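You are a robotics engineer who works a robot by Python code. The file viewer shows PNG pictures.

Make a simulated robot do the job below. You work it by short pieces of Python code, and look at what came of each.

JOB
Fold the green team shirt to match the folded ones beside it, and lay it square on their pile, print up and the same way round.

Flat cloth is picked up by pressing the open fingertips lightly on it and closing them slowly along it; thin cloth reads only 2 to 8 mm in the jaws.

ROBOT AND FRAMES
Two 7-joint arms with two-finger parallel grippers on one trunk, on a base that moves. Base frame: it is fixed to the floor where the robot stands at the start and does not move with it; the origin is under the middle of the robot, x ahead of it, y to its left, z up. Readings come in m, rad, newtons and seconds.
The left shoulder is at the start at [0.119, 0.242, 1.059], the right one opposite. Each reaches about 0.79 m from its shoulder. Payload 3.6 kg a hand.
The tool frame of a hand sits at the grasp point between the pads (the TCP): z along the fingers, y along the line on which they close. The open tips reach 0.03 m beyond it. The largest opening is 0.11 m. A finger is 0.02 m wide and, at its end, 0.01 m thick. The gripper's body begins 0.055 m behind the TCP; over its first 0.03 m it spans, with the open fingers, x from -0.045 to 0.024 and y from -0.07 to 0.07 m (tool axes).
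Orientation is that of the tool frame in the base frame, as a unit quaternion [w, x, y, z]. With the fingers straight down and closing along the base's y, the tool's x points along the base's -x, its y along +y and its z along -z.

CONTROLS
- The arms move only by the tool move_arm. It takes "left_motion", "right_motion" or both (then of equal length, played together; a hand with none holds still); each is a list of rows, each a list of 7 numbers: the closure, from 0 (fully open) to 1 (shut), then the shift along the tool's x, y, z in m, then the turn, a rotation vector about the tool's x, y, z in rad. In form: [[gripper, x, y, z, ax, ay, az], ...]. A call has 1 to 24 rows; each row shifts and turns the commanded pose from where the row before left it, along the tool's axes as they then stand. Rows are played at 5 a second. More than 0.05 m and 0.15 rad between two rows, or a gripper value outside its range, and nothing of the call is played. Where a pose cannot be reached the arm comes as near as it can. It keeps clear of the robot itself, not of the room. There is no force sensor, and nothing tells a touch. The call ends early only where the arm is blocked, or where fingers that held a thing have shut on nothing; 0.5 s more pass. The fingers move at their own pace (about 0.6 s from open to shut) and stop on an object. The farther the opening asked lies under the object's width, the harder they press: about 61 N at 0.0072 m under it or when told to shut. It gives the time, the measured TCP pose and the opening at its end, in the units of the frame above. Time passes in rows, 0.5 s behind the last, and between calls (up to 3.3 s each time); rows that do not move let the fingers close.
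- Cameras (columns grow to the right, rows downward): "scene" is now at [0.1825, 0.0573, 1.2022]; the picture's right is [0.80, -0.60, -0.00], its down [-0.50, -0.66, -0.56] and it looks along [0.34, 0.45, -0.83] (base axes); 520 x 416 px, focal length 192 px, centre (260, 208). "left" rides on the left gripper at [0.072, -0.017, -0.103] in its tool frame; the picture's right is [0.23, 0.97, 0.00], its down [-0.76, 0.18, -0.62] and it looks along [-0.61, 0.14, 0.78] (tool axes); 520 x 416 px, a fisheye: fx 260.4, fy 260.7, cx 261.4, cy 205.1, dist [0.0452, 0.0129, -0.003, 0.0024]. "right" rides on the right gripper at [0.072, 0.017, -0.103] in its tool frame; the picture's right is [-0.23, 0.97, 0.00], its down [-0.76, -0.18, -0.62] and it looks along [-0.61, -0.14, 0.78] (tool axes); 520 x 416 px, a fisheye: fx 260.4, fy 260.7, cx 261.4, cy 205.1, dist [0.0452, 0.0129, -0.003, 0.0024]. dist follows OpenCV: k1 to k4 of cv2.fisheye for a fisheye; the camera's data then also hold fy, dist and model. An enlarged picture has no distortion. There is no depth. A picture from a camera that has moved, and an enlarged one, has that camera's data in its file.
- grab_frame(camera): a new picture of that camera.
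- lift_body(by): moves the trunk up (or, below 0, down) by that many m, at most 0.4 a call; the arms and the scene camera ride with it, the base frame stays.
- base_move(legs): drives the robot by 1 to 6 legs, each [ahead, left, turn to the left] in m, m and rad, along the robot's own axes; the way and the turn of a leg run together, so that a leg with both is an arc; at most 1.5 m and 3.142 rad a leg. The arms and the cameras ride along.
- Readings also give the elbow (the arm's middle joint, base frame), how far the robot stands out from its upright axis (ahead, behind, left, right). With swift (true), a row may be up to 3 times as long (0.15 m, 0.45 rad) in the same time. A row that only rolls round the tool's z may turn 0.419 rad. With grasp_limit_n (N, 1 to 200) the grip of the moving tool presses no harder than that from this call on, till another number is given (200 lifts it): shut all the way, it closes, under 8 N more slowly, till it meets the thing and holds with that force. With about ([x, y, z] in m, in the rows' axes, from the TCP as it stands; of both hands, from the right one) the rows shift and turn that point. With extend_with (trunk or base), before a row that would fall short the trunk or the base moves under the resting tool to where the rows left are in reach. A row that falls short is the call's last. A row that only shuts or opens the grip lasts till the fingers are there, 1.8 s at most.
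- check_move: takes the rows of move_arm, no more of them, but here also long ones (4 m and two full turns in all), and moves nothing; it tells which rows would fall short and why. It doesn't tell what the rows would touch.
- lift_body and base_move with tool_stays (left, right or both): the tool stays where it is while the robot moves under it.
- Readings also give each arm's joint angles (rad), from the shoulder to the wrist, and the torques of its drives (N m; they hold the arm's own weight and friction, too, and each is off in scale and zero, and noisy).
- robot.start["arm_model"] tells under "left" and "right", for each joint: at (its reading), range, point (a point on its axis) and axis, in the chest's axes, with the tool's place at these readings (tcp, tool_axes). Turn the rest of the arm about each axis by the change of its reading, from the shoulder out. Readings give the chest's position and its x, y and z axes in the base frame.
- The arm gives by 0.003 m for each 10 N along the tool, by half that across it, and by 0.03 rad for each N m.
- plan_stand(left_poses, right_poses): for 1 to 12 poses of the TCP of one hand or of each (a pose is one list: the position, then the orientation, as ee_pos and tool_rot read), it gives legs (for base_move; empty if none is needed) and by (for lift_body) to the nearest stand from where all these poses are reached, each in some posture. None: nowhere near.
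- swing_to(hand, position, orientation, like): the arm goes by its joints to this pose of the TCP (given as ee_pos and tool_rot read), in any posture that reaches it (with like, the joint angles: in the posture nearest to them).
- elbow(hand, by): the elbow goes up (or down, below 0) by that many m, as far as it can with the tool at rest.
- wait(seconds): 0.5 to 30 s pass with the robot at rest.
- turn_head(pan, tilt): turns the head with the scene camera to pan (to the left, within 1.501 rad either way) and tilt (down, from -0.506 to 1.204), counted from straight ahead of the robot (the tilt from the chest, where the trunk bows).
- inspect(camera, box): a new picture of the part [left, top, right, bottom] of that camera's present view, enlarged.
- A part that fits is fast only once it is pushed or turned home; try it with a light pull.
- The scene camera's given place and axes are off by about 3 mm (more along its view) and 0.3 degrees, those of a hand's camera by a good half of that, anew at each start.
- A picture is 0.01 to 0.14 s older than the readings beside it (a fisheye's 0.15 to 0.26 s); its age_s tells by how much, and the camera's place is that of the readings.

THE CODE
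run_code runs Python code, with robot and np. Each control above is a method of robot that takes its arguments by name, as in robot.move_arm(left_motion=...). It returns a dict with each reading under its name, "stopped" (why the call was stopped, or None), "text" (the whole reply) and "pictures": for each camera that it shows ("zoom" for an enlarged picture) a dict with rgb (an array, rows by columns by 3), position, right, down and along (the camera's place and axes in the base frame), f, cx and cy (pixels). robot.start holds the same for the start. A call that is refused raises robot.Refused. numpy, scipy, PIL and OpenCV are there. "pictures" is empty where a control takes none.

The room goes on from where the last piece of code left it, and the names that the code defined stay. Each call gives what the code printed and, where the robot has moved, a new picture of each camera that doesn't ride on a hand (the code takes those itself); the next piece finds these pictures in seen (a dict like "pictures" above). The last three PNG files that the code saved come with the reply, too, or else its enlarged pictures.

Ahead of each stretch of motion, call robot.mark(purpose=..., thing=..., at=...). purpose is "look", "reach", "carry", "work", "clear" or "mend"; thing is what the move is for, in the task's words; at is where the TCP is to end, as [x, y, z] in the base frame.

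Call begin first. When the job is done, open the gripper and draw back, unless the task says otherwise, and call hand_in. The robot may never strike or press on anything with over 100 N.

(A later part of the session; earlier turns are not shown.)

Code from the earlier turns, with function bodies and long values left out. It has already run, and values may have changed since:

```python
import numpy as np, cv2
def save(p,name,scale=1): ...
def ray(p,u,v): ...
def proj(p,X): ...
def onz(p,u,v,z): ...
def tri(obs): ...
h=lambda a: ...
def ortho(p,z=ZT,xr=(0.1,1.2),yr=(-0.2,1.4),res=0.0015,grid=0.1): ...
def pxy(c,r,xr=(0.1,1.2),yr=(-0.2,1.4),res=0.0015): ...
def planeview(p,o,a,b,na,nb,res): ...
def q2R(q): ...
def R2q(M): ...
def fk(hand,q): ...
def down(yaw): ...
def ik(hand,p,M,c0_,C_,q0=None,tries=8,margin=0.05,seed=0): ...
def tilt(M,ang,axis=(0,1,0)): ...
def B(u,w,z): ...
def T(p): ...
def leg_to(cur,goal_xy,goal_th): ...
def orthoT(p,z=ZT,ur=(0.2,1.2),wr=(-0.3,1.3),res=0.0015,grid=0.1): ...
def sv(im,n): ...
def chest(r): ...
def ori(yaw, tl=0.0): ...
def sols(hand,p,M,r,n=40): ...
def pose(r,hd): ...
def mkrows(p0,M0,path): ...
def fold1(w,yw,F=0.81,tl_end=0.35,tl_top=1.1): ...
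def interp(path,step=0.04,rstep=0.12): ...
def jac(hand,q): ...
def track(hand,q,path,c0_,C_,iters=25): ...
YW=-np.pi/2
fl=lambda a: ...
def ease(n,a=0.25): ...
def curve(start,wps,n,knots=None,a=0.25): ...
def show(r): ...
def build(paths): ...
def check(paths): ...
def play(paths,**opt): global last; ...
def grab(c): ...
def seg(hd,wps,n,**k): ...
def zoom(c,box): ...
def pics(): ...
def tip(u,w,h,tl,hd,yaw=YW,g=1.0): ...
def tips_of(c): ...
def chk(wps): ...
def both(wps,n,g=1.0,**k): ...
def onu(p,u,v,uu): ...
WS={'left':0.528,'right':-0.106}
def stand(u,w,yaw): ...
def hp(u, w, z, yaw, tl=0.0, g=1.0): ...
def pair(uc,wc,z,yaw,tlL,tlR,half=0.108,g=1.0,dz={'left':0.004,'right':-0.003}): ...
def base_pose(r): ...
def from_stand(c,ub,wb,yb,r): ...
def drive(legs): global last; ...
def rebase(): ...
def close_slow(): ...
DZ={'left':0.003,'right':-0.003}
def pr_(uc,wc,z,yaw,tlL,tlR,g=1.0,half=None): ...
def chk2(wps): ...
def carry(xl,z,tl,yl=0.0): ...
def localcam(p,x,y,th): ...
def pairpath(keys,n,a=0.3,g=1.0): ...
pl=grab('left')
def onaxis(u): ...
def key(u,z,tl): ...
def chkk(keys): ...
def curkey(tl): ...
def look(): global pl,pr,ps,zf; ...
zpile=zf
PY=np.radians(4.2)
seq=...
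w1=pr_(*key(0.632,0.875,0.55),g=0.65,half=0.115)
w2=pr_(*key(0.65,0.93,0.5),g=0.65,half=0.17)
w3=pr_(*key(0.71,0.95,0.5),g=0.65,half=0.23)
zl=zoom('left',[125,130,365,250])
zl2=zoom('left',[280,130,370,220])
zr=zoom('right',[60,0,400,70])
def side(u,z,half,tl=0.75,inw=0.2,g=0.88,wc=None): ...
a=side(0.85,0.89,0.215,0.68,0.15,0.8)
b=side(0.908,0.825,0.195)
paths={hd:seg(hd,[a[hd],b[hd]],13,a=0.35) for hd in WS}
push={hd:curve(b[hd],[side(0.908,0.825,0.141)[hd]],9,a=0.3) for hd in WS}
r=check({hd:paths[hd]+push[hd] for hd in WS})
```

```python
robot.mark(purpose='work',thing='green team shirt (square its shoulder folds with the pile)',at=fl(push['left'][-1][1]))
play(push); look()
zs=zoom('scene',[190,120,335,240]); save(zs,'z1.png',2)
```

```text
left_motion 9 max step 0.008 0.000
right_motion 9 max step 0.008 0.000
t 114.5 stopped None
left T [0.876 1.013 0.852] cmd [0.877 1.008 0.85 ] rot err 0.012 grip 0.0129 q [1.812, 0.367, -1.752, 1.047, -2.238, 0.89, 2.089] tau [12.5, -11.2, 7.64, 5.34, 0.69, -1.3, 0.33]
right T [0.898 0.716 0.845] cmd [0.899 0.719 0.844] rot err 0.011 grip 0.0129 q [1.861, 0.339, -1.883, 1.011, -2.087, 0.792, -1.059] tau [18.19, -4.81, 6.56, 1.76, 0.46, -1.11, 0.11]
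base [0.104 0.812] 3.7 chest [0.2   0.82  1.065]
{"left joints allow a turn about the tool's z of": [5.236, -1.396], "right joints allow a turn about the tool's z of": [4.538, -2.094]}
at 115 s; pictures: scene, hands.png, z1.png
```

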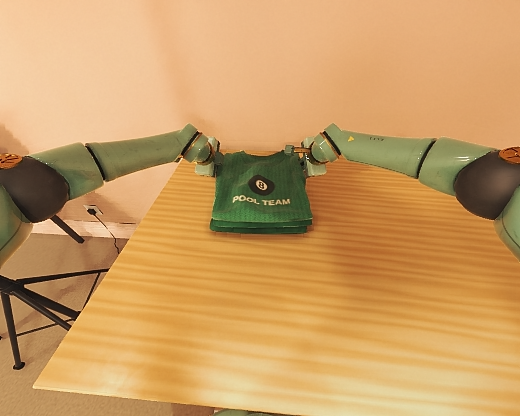

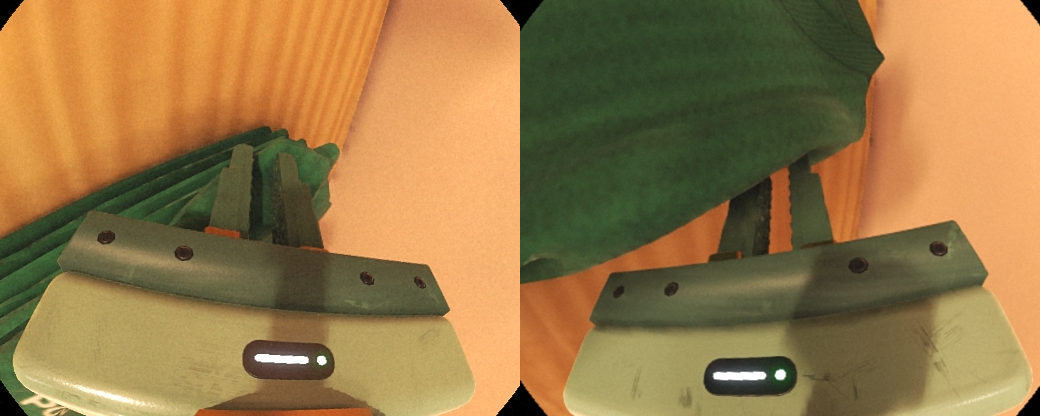

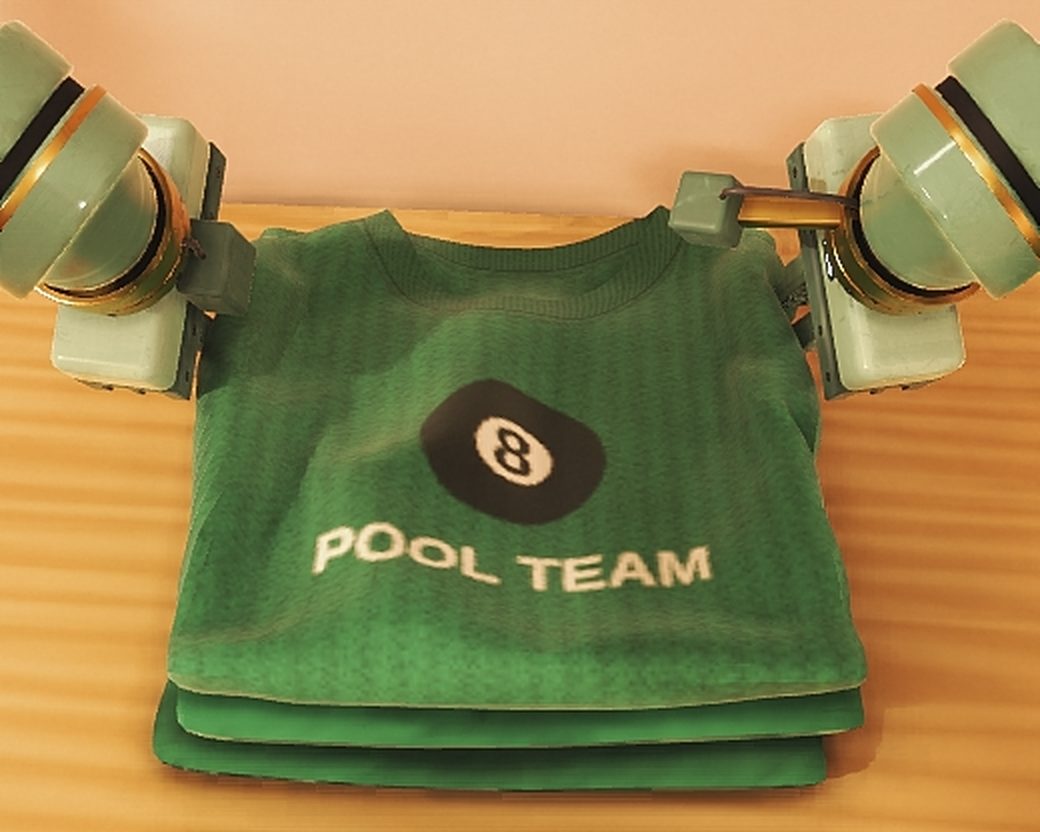

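```python
b=side(0.905,0.828,0.175); c_=side(0.90,0.835,0.195)
paths={hd:seg(hd,[b[hd],c_[hd]],8,a=0.35) for hd in WS}
robot.mark(purpose='clear',thing='green team shirt',at=fl(paths['left'][-1][1]))
play(paths); look()
zs=zoom('scene',[190,120,335,240]); save(zs,'z1.png',2)
sv(np.hstack([orthoT(zs,z=0.825,ur=(0.58,1.08),wr=(0.65,1.07),res=0.0008,grid=0.05),orthoT(zpile,z=0.81,ur=(0.58,1.08),wr=(0.65,1.07),res=0.0008,grid=0.05)]),'o1.png')
```

```text
left_motion 8 max step 0.010 0.000
right_motion 8 max step 0.010 0.000
t 117.0 stopped None
left T [0.864 1.06  0.861] cmd [0.865 1.061 0.86 ] rot err 0.003 grip 0.0133 q [1.824, 0.513, -1.733, 1.159, -2.206, 0.878, 2.025] tau [13.08, -0.27, 6.96, -0.44, -0.13, -0.47, 0.02]
right T [0.893 0.665 0.854] cmd [0.895 0.664 0.854] rot err 0.006 grip 0.0129 q [1.881, 0.482, -1.873, 1.114, -2.054, 0.775, -1.121] tau [18.43, 0.65, 5.94, -1.64, -0.37, -0.33, -0.05]
base [0.104 0.812] 3.7 chest [0.201 0.82  1.065]
{"left joints allow a turn about the tool's z of": [5.236, -1.396], "right joints allow a turn about the tool's z of": [4.712, -1.92]}
at 117 s; pictures: scene, hands.png, z1.png, o1.png
```

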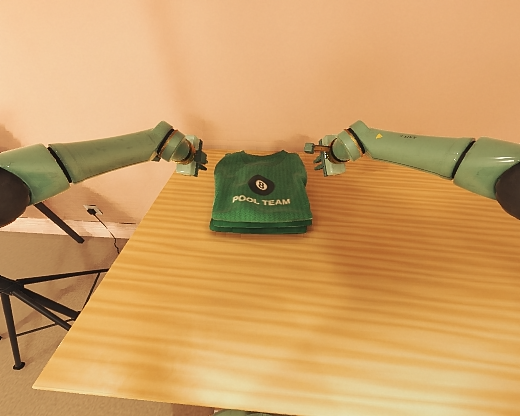

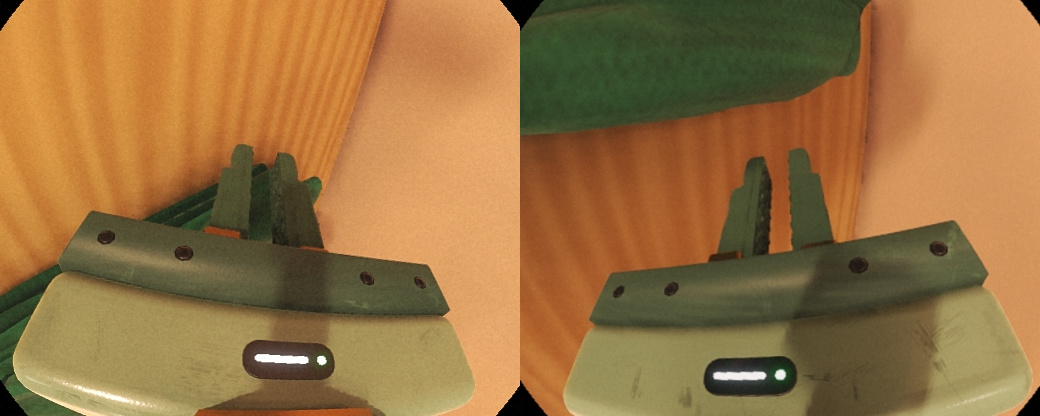

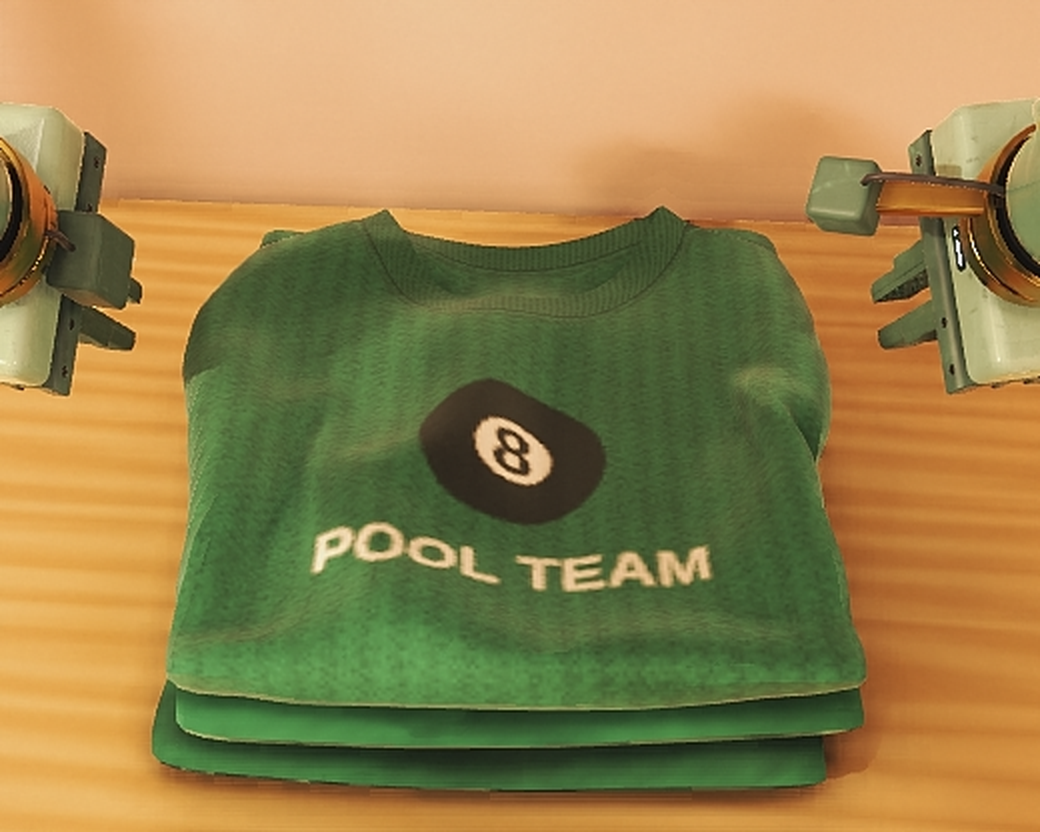

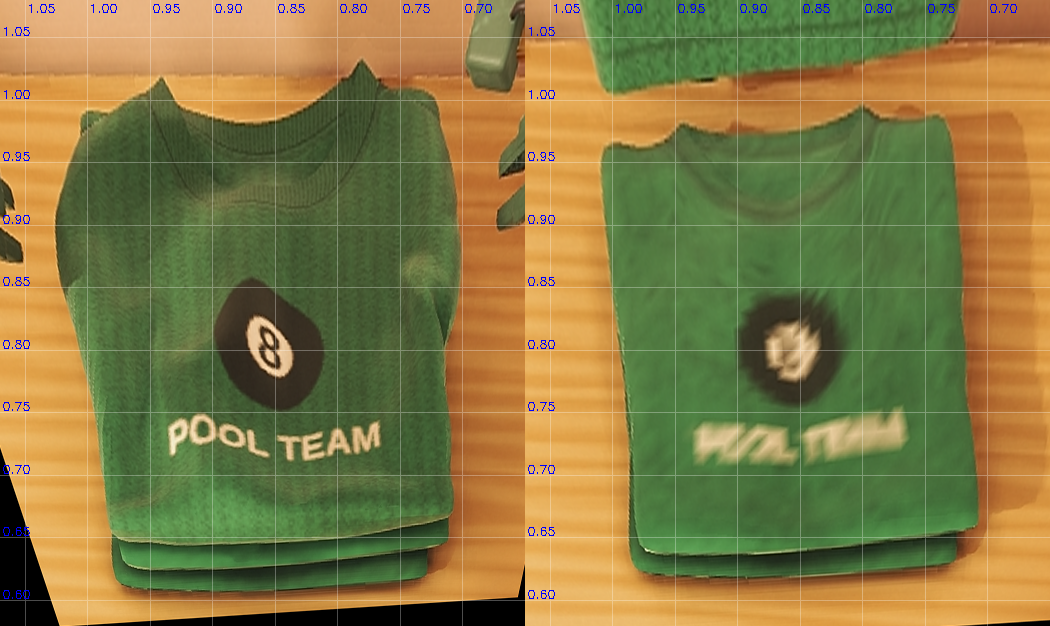

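```python
wp=[side(0.90,0.822,0.175,0.73,0.23),side(0.90,0.822,0.154,0.72,0.26),side(0.90,0.834,0.143,0.72,0.28),side(0.90,0.836,0.125,0.72,0.3),side(0.90,0.836,0.108,0.72,0.3)]
paths={hd:seg(hd,[w_[hd] for w_ in wp],18,knots=[0,2,4,6.5,8.5,10.5],a=0.2) for hd in WS}
r=check(paths)
if 'every row' in r['text']:
    robot.mark(purpose='mend',thing='green team shirt (tuck its shoulder folds in over the pile)',at=fl(paths['left'][-1][1]))
    play(paths); look()
    zs=zoom('scene',[190,120,335,240]); save(zs,'z1.png',2)
    save(zoom('left',[130,70,400,260]),'z2.png',1.6)
```

```text
left_motion 18 max step 0.008 0.012
right_motion 18 max step 0.008 0.012
check: every row is in reach
left_motion 18 max step 0.008 0.012
right_motion 18 max step 0.008 0.012
t 120.9 stopped None
left T [0.871 0.976 0.863] cmd [0.873 0.976 0.862] rot err 0.003 grip 0.0129 q [1.834, 0.318, -1.744, 1.033, -2.129, 0.906, 1.948] tau [13.41, -0.03, 6.36, -0.15, -0.03, -0.55, 0.03]
right T [0.888 0.75  0.856] cmd [0.889 0.749 0.856] rot err 0.004 grip 0.0125 q [1.871, 0.298, -1.854, 1.002, -1.993, 0.819, -1.208] tau [18.32, 0.39, 5.38, -1.41, -0.18, -0.54, -0.06]
base [0.104 0.812] 3.7 chest [0.201 0.82  1.065]
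{"left joints allow a turn about the tool's z of": [5.061, -1.396], "right joints allow a turn about the tool's z of": [4.712, -1.745]}
at 122 s; pictures: scene, hands.png, z1.png, z2.png
```

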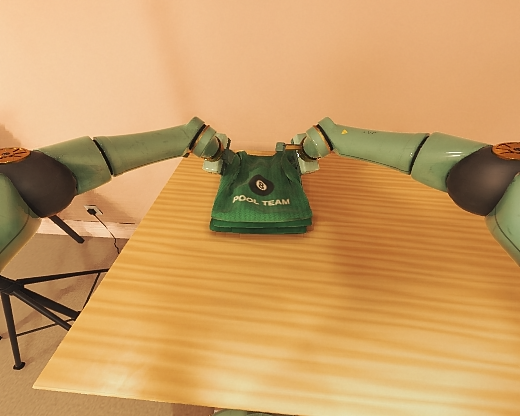

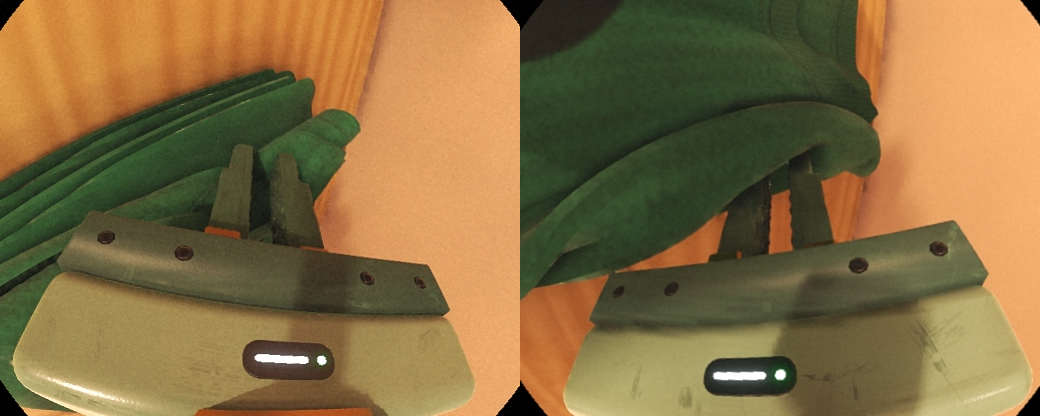

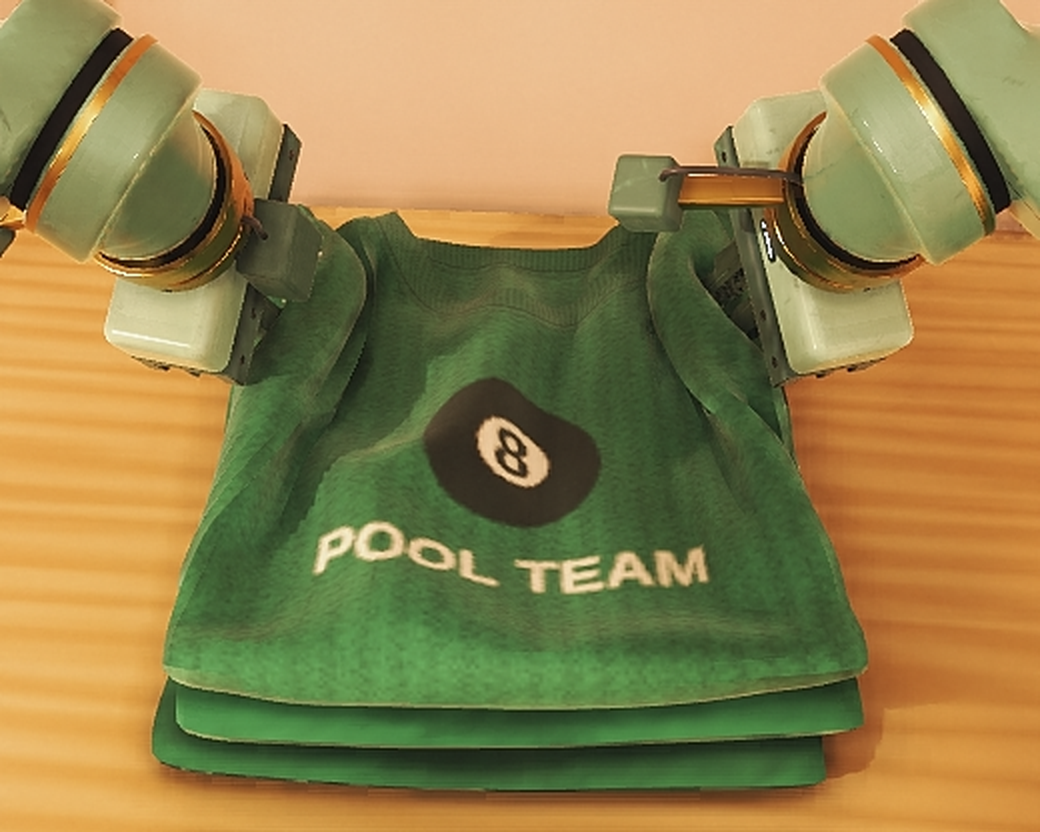

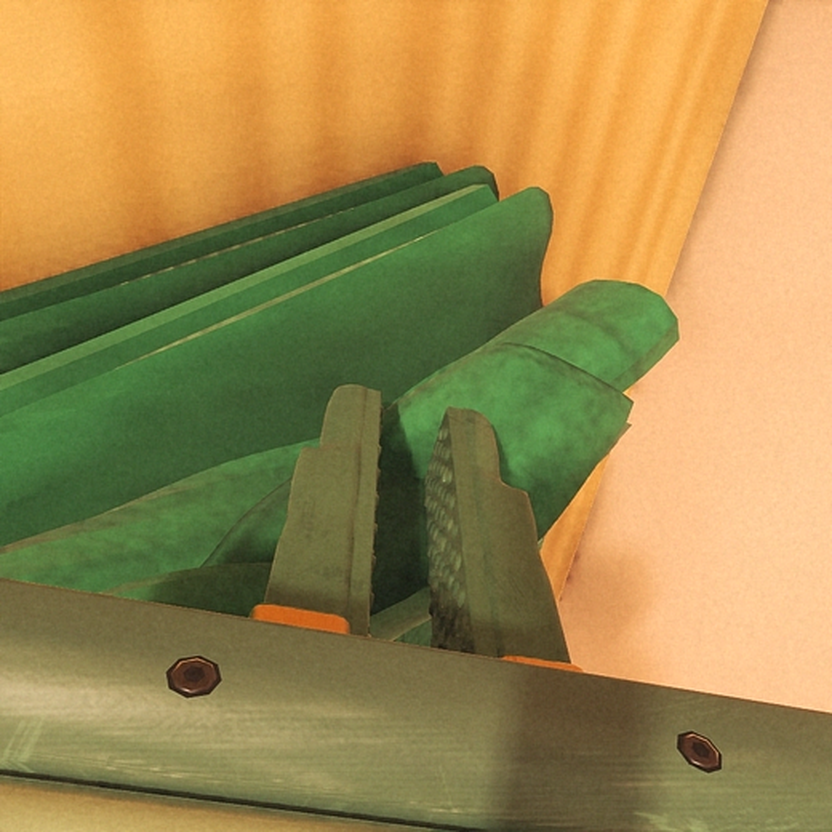

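```python
wp=[side(0.90,0.837,0.14,0.72,0.28),side(0.895,0.845,0.195,0.72,0.25)]
paths={hd:seg(hd,[w_[hd] for w_ in wp],12,a=0.3) for hd in WS}
robot.mark(purpose='clear',thing='green team shirt',at=fl(paths['left'][-1][1]))
play(paths); look()
zs=zoom('scene',[190,120,335,240]); save(zs,'z1.png',2)
sv(np.hstack([orthoT(zs,z=0.83,ur=(0.58,1.08),wr=(0.65,1.07),res=0.0008,grid=0.05),orthoT(zpile,z=0.81,ur=(0.58,1.08),wr=(0.65,1.07),res=0.0008,grid=0.05)]),'o1.png')
```

```text
left_motion 12 max step 0.010 0.006
right_motion 12 max step 0.010 0.006
t 124.9 stopped None
left T [0.86  1.061 0.872] cmd [0.861 1.062 0.871] rot err 0.003 grip 0.0133 q [1.848, 0.524, -1.726, 1.155, -2.11, 0.911, 1.892] tau [12.65, 0.88, 7.1, -0.61, -0.04, -0.51, -0.02]
right T [0.889 0.663 0.865] cmd [0.89  0.663 0.865] rot err 0.002 grip 0.0129 q [1.897, 0.501, -1.85, 1.121, -1.976, 0.81, -1.258] tau [17.98, 0.38, 5.93, -1.51, -0.24, -0.34, -0.04]
base [0.104 0.812] 3.7 chest [0.201 0.82  1.065]
{"left joints allow a turn about the tool's z of": [5.061, -1.571], "right joints allow a turn about the tool's z of": [4.712, -1.745]}
at 125 s; pictures: scene, hands.png, z1.png, o1.png
```

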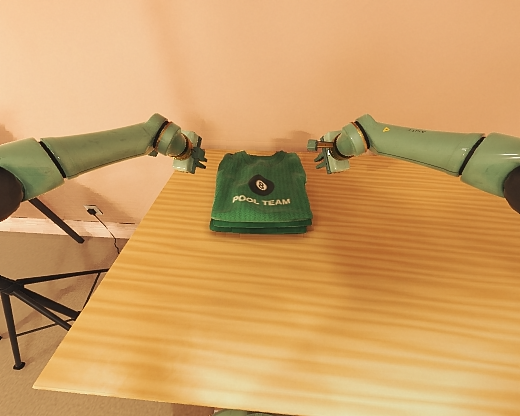

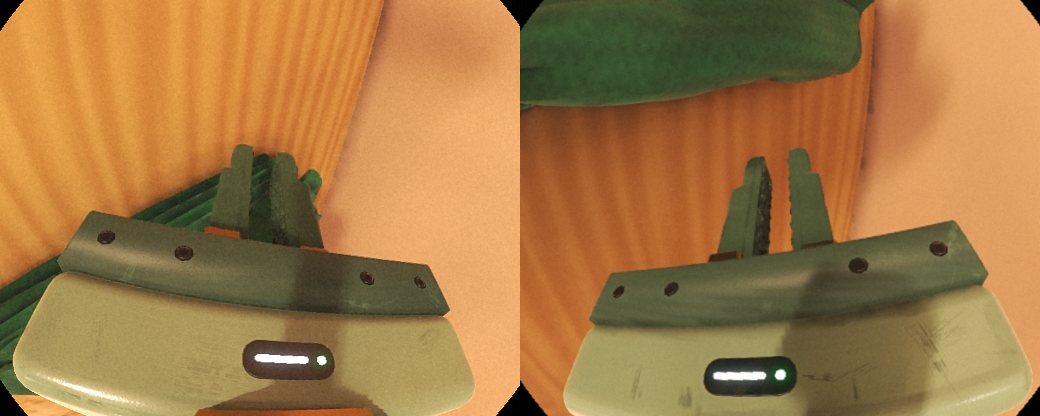

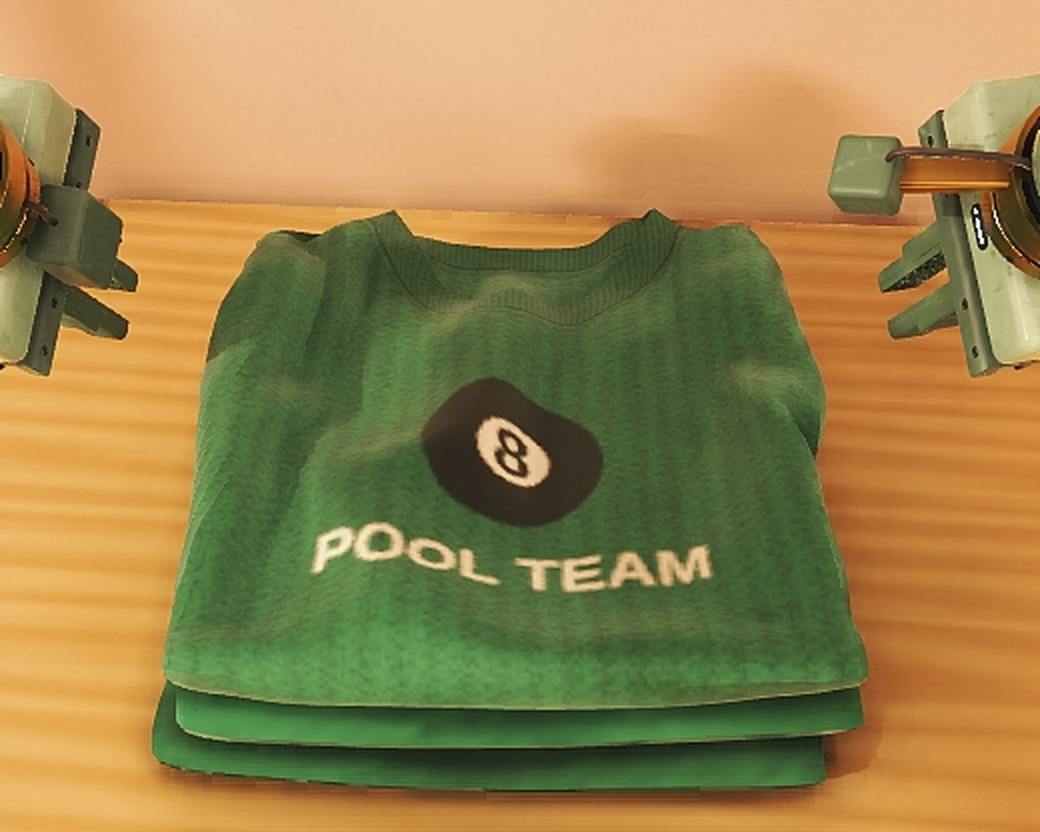

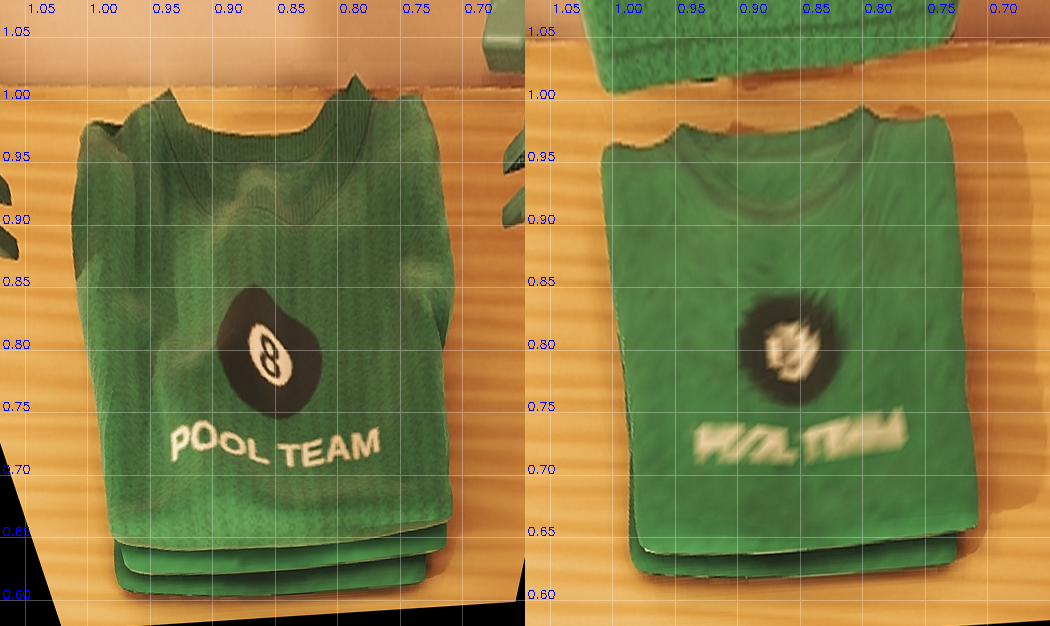

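```python
wp=[side(0.85,0.90,0.225,0.66,0.15,g=0.55),side(0.72,0.99,0.24,0.5,0.0,g=0.0)]
paths={hd:seg(hd,[w_[hd] for w_ in wp],12,a=0.35) for hd in WS}
r=check(paths)
if 'every row' in r['text']:
    robot.mark(purpose='clear',thing='green team shirt',at=fl(paths['left'][-1][1]))
    play(paths); look()
    zs=zoom('scene',[200,135,325,240]); save(zs,'z1.png',2)
    zl=zoom('left',[125,110,365,250]); save(zl,'z2.png',2)
    zr=zoom('right',[70,0,400,80]); save(zr,'z3.png',2)
```

```text
left_motion 12 max step 0.027 0.039
right_motion 12 max step 0.027 0.039
check: every row is in reach
left_motion 12 max step 0.027 0.039
right_motion 12 max step 0.027 0.039
t 127.7 stopped None
left T [0.688 1.089 1.02 ] cmd [0.688 1.089 1.019] rot err 0.002 grip 0.108 q [2.347, 0.841, -1.808, 1.829, -2.117, 1.606, 2.101] tau [9.73, -4.02, 7.3, -2.53, -0.13, -0.28, 0.0]
right T [0.722 0.611 1.014] cmd [0.723 0.611 1.013] rot err 0.006 grip 0.1076 q [2.447, 0.826, -1.969, 1.82, -2.007, 1.461, -1.023] tau [12.59, -2.01, 6.18, -2.92, -0.36, -0.16, -0.06]
base [0.104 0.812] 3.7 chest [0.201 0.82  1.065]
{"left joints allow a turn about the tool's z of": [5.236, -1.396], "right joints allow a turn about the tool's z of": [4.538, -1.92]}
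at 128 s; pictures: scene, z1.png, z2.png, z3.png
```

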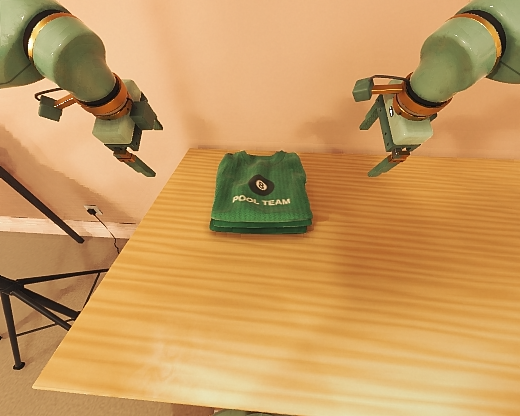

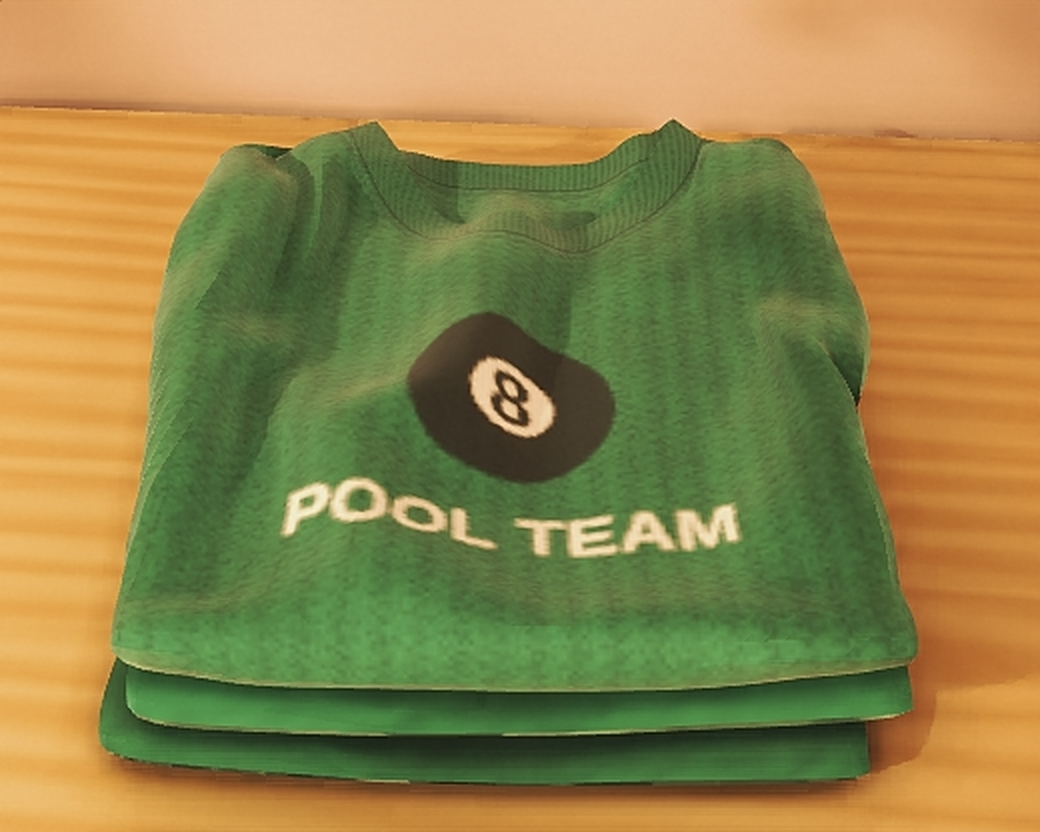

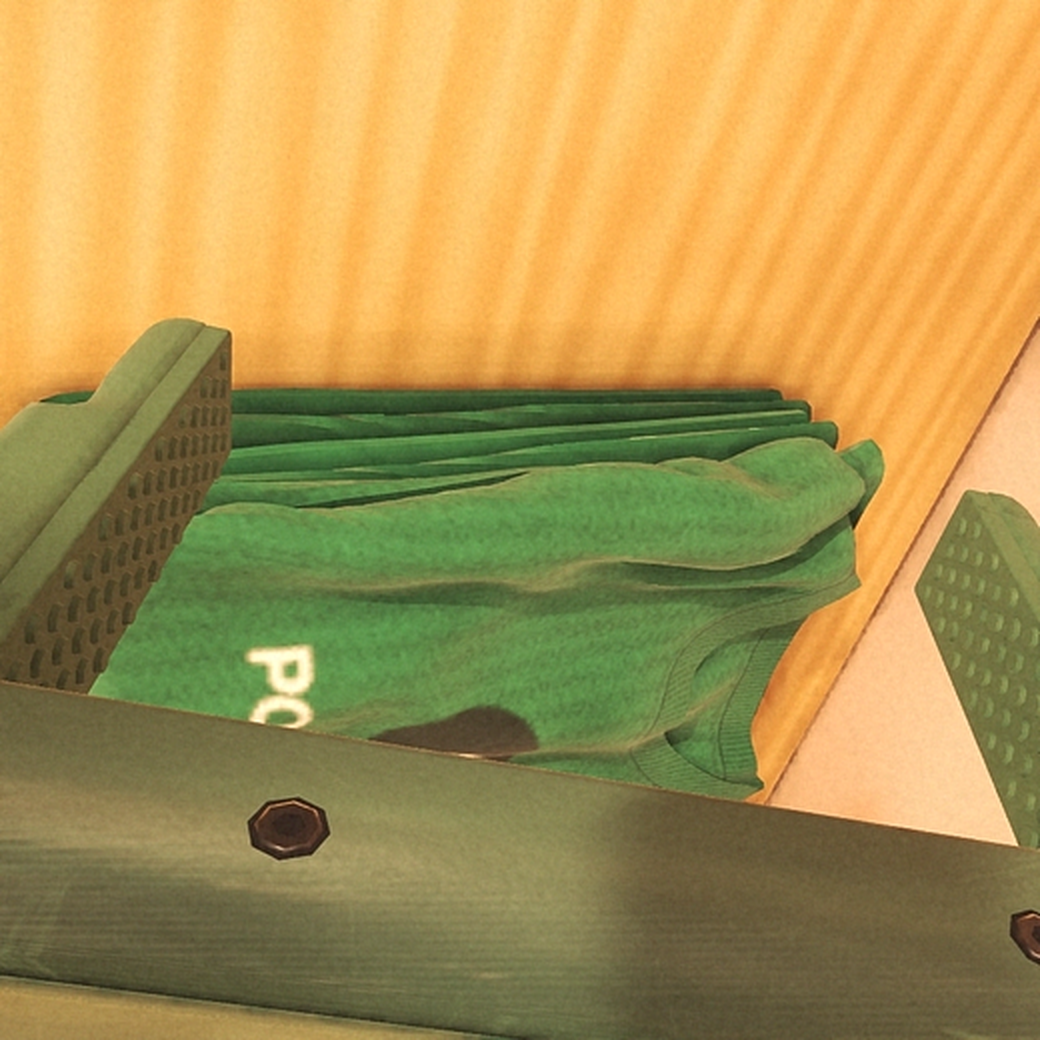

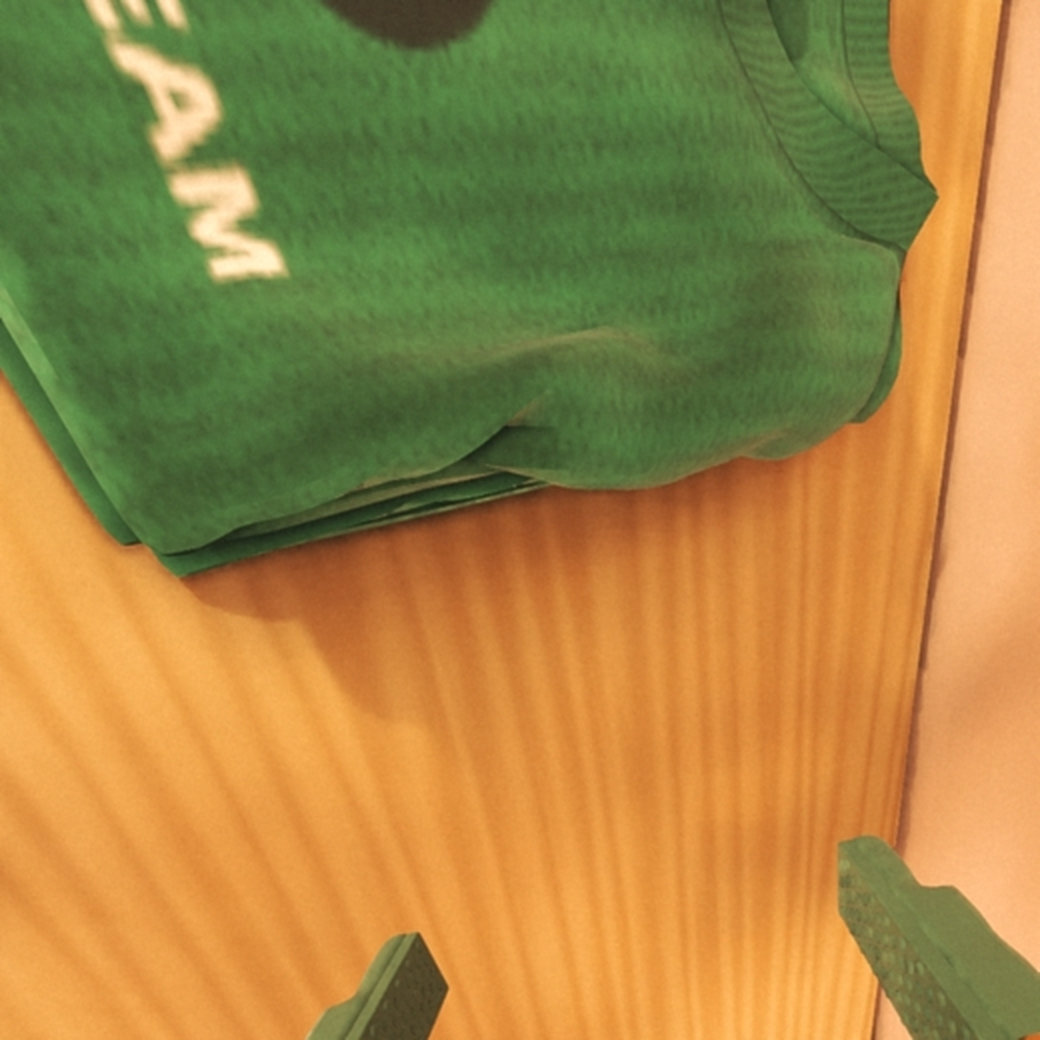

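```python
for n,obs in {'P foot':[(zs,142,266),(zl,123,325)],'P top':[(zs,146,244),(zl,156,324)],'ball L':[(zs,205,188),(zl,241,353)],'neck L':[(zs,188,61),(zl,430,292)],'neck R':[(zs,337,60),(zl,381,393),(zr,469,97)],'collar front':[(zs,231,119),(zl,316,375)],'M foot':[(zs,368,271),(zr,108,141)],'corner NR':[(zs,458,331),(zr,79,276)],'pile NR':[(zs,456,356),(zr,90,289)],'pile FL':[(zpile,166,184),(zl,417,213)]}.items():
    X,res=tri(obs); print(n,T(X),res)
a=orthoT(zs,z=0.83,ur=(0.58,1.08),wr=(0.65,1.07),res=0.0007,grid=0.05)
pts=np.array([[0.651,0.981],[0.666,0.706],[0.98,0.732],[0.959,1.009]])
cv2.polylines(a,[np.int32(np.stack([(1.07-pts[:,1])/0.0007,(1.08-pts[:,0])/0.0007],1))],True,(255,0,0),1)
sv(a,'o1.png')
```

```text
P foot [0.7   0.927 0.845] [0.002 0.002]
P top [0.721 0.928 0.847] [0.003 0.003]
ball L [0.792 0.892 0.848] [0.006 0.006]
neck L [0.993 0.931 0.841] [0.003 0.003]
neck R [0.998 0.787 0.843] [0.001 0.005 0.004]
collar front [0.857 0.876 0.87 ] [0.006 0.006]
M foot [0.71  0.768 0.838] [0.001 0.001]
corner NR [0.662 0.712 0.833] [0.001 0.001]
pile NR [0.662 0.707 0.806] [0.001 0.001]
pile FL [0.949 1.005 0.82 ] [0.003 0.003]
at 128 s; pictures: o1.png
```

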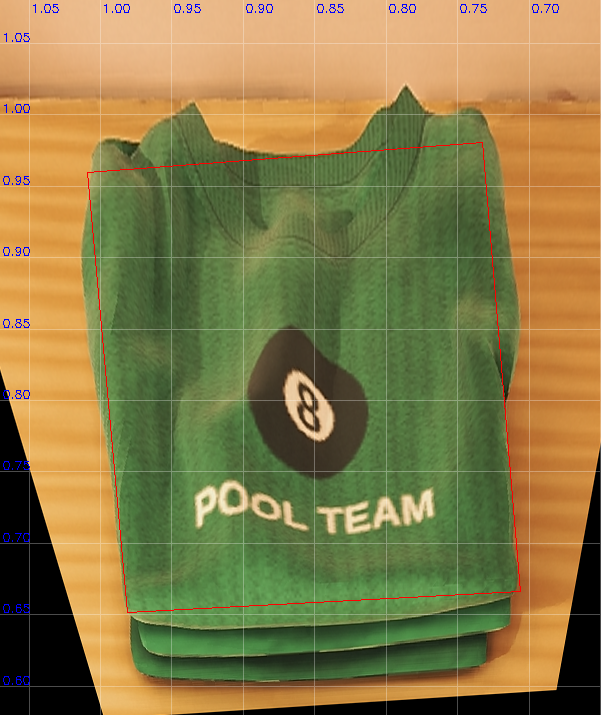

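```python
zl3=zoom('left',[235,175,335,235]); zs3=zoom('scene',[222,143,302,203])
A=cv2.resize(np.ascontiguousarray(zl3['rgb']),None,fx=2,fy=2,interpolation=cv2.INTER_CUBIC); Bm=cv2.resize(np.ascontiguousarray(zs3['rgb']),None,fx=2,fy=2,interpolation=cv2.INTER_CUBIC)
feats=[(316,375),(331,367),(241,353),(268,372),(240,378),(430,292),(156,324),(350,284),(300,281)]
for i,(u,v) in enumerate(feats):
    X=onz(zl,u,v,0.85); a,b=proj(zl3,X); cv2.circle(A,(int(a*2),int(b*2)),4,(255,0,0),1); cv2.putText(A,str(i),(int(a*2)+5,int(b*2)-5),0,0.6,(255,255,0),1)
    prev=None
    for z_ in np.arange(0.82,0.881,0.01):
        a,b=proj(zs3,onz(zl,u,v,z_)); p_=(int(a*2),int(b*2))
        cv2.circle(Bm,p_,4 if abs(z_-0.85)<1e-6 else 2,(255,0,0),-1)
        if prev: cv2.line(Bm,prev,p_,(255,0,0),1)
        else: cv2.putText(Bm,str(i),(p_[0]+5,p_[1]-5),0,0.6,(255,255,0),1)
        prev=p_
sv(A,'z1.png'); sv(Bm,'z2.png')
```

```text
at 128 s; pictures: z1.png, z2.png
```

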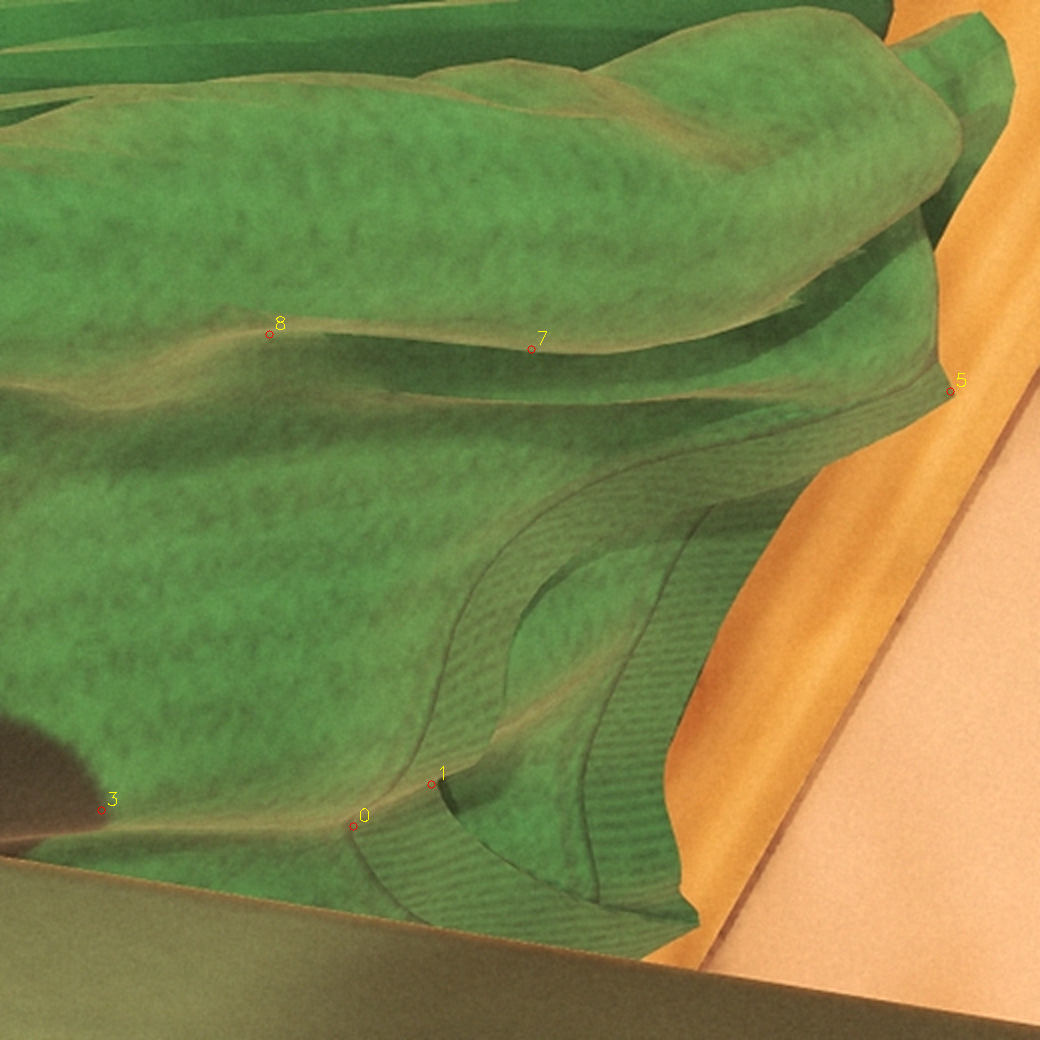

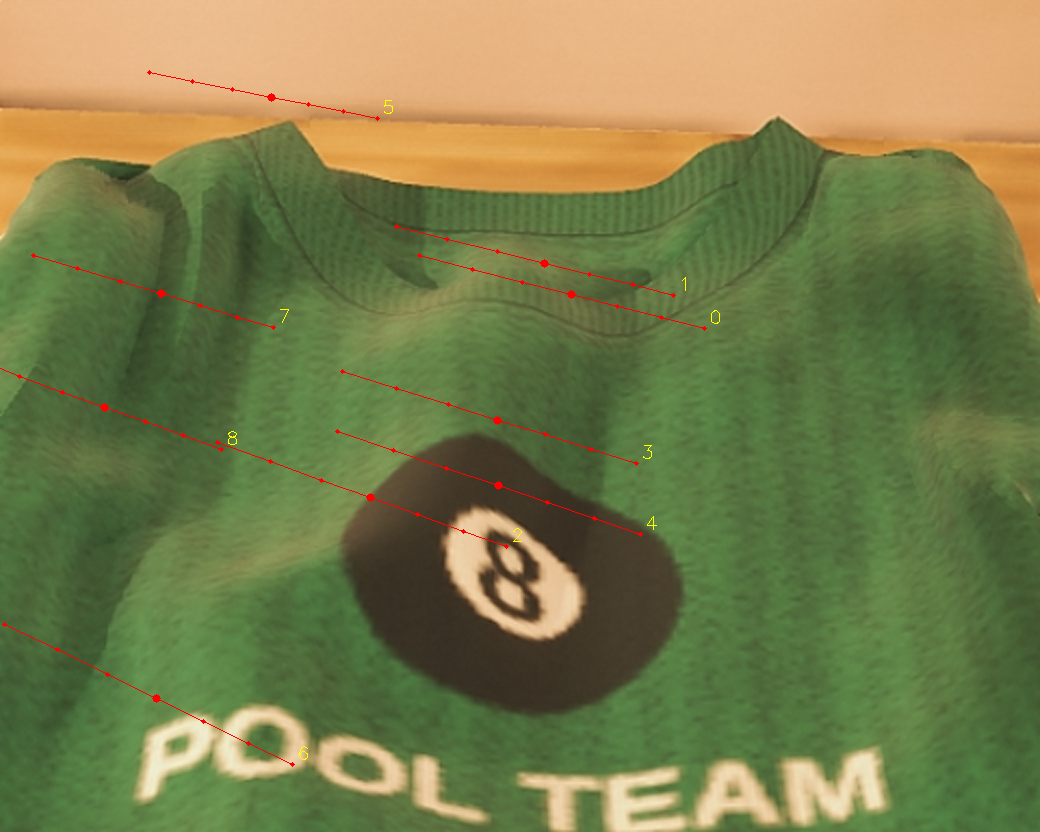

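Request:
hand_in()

```text
Handed in.
```

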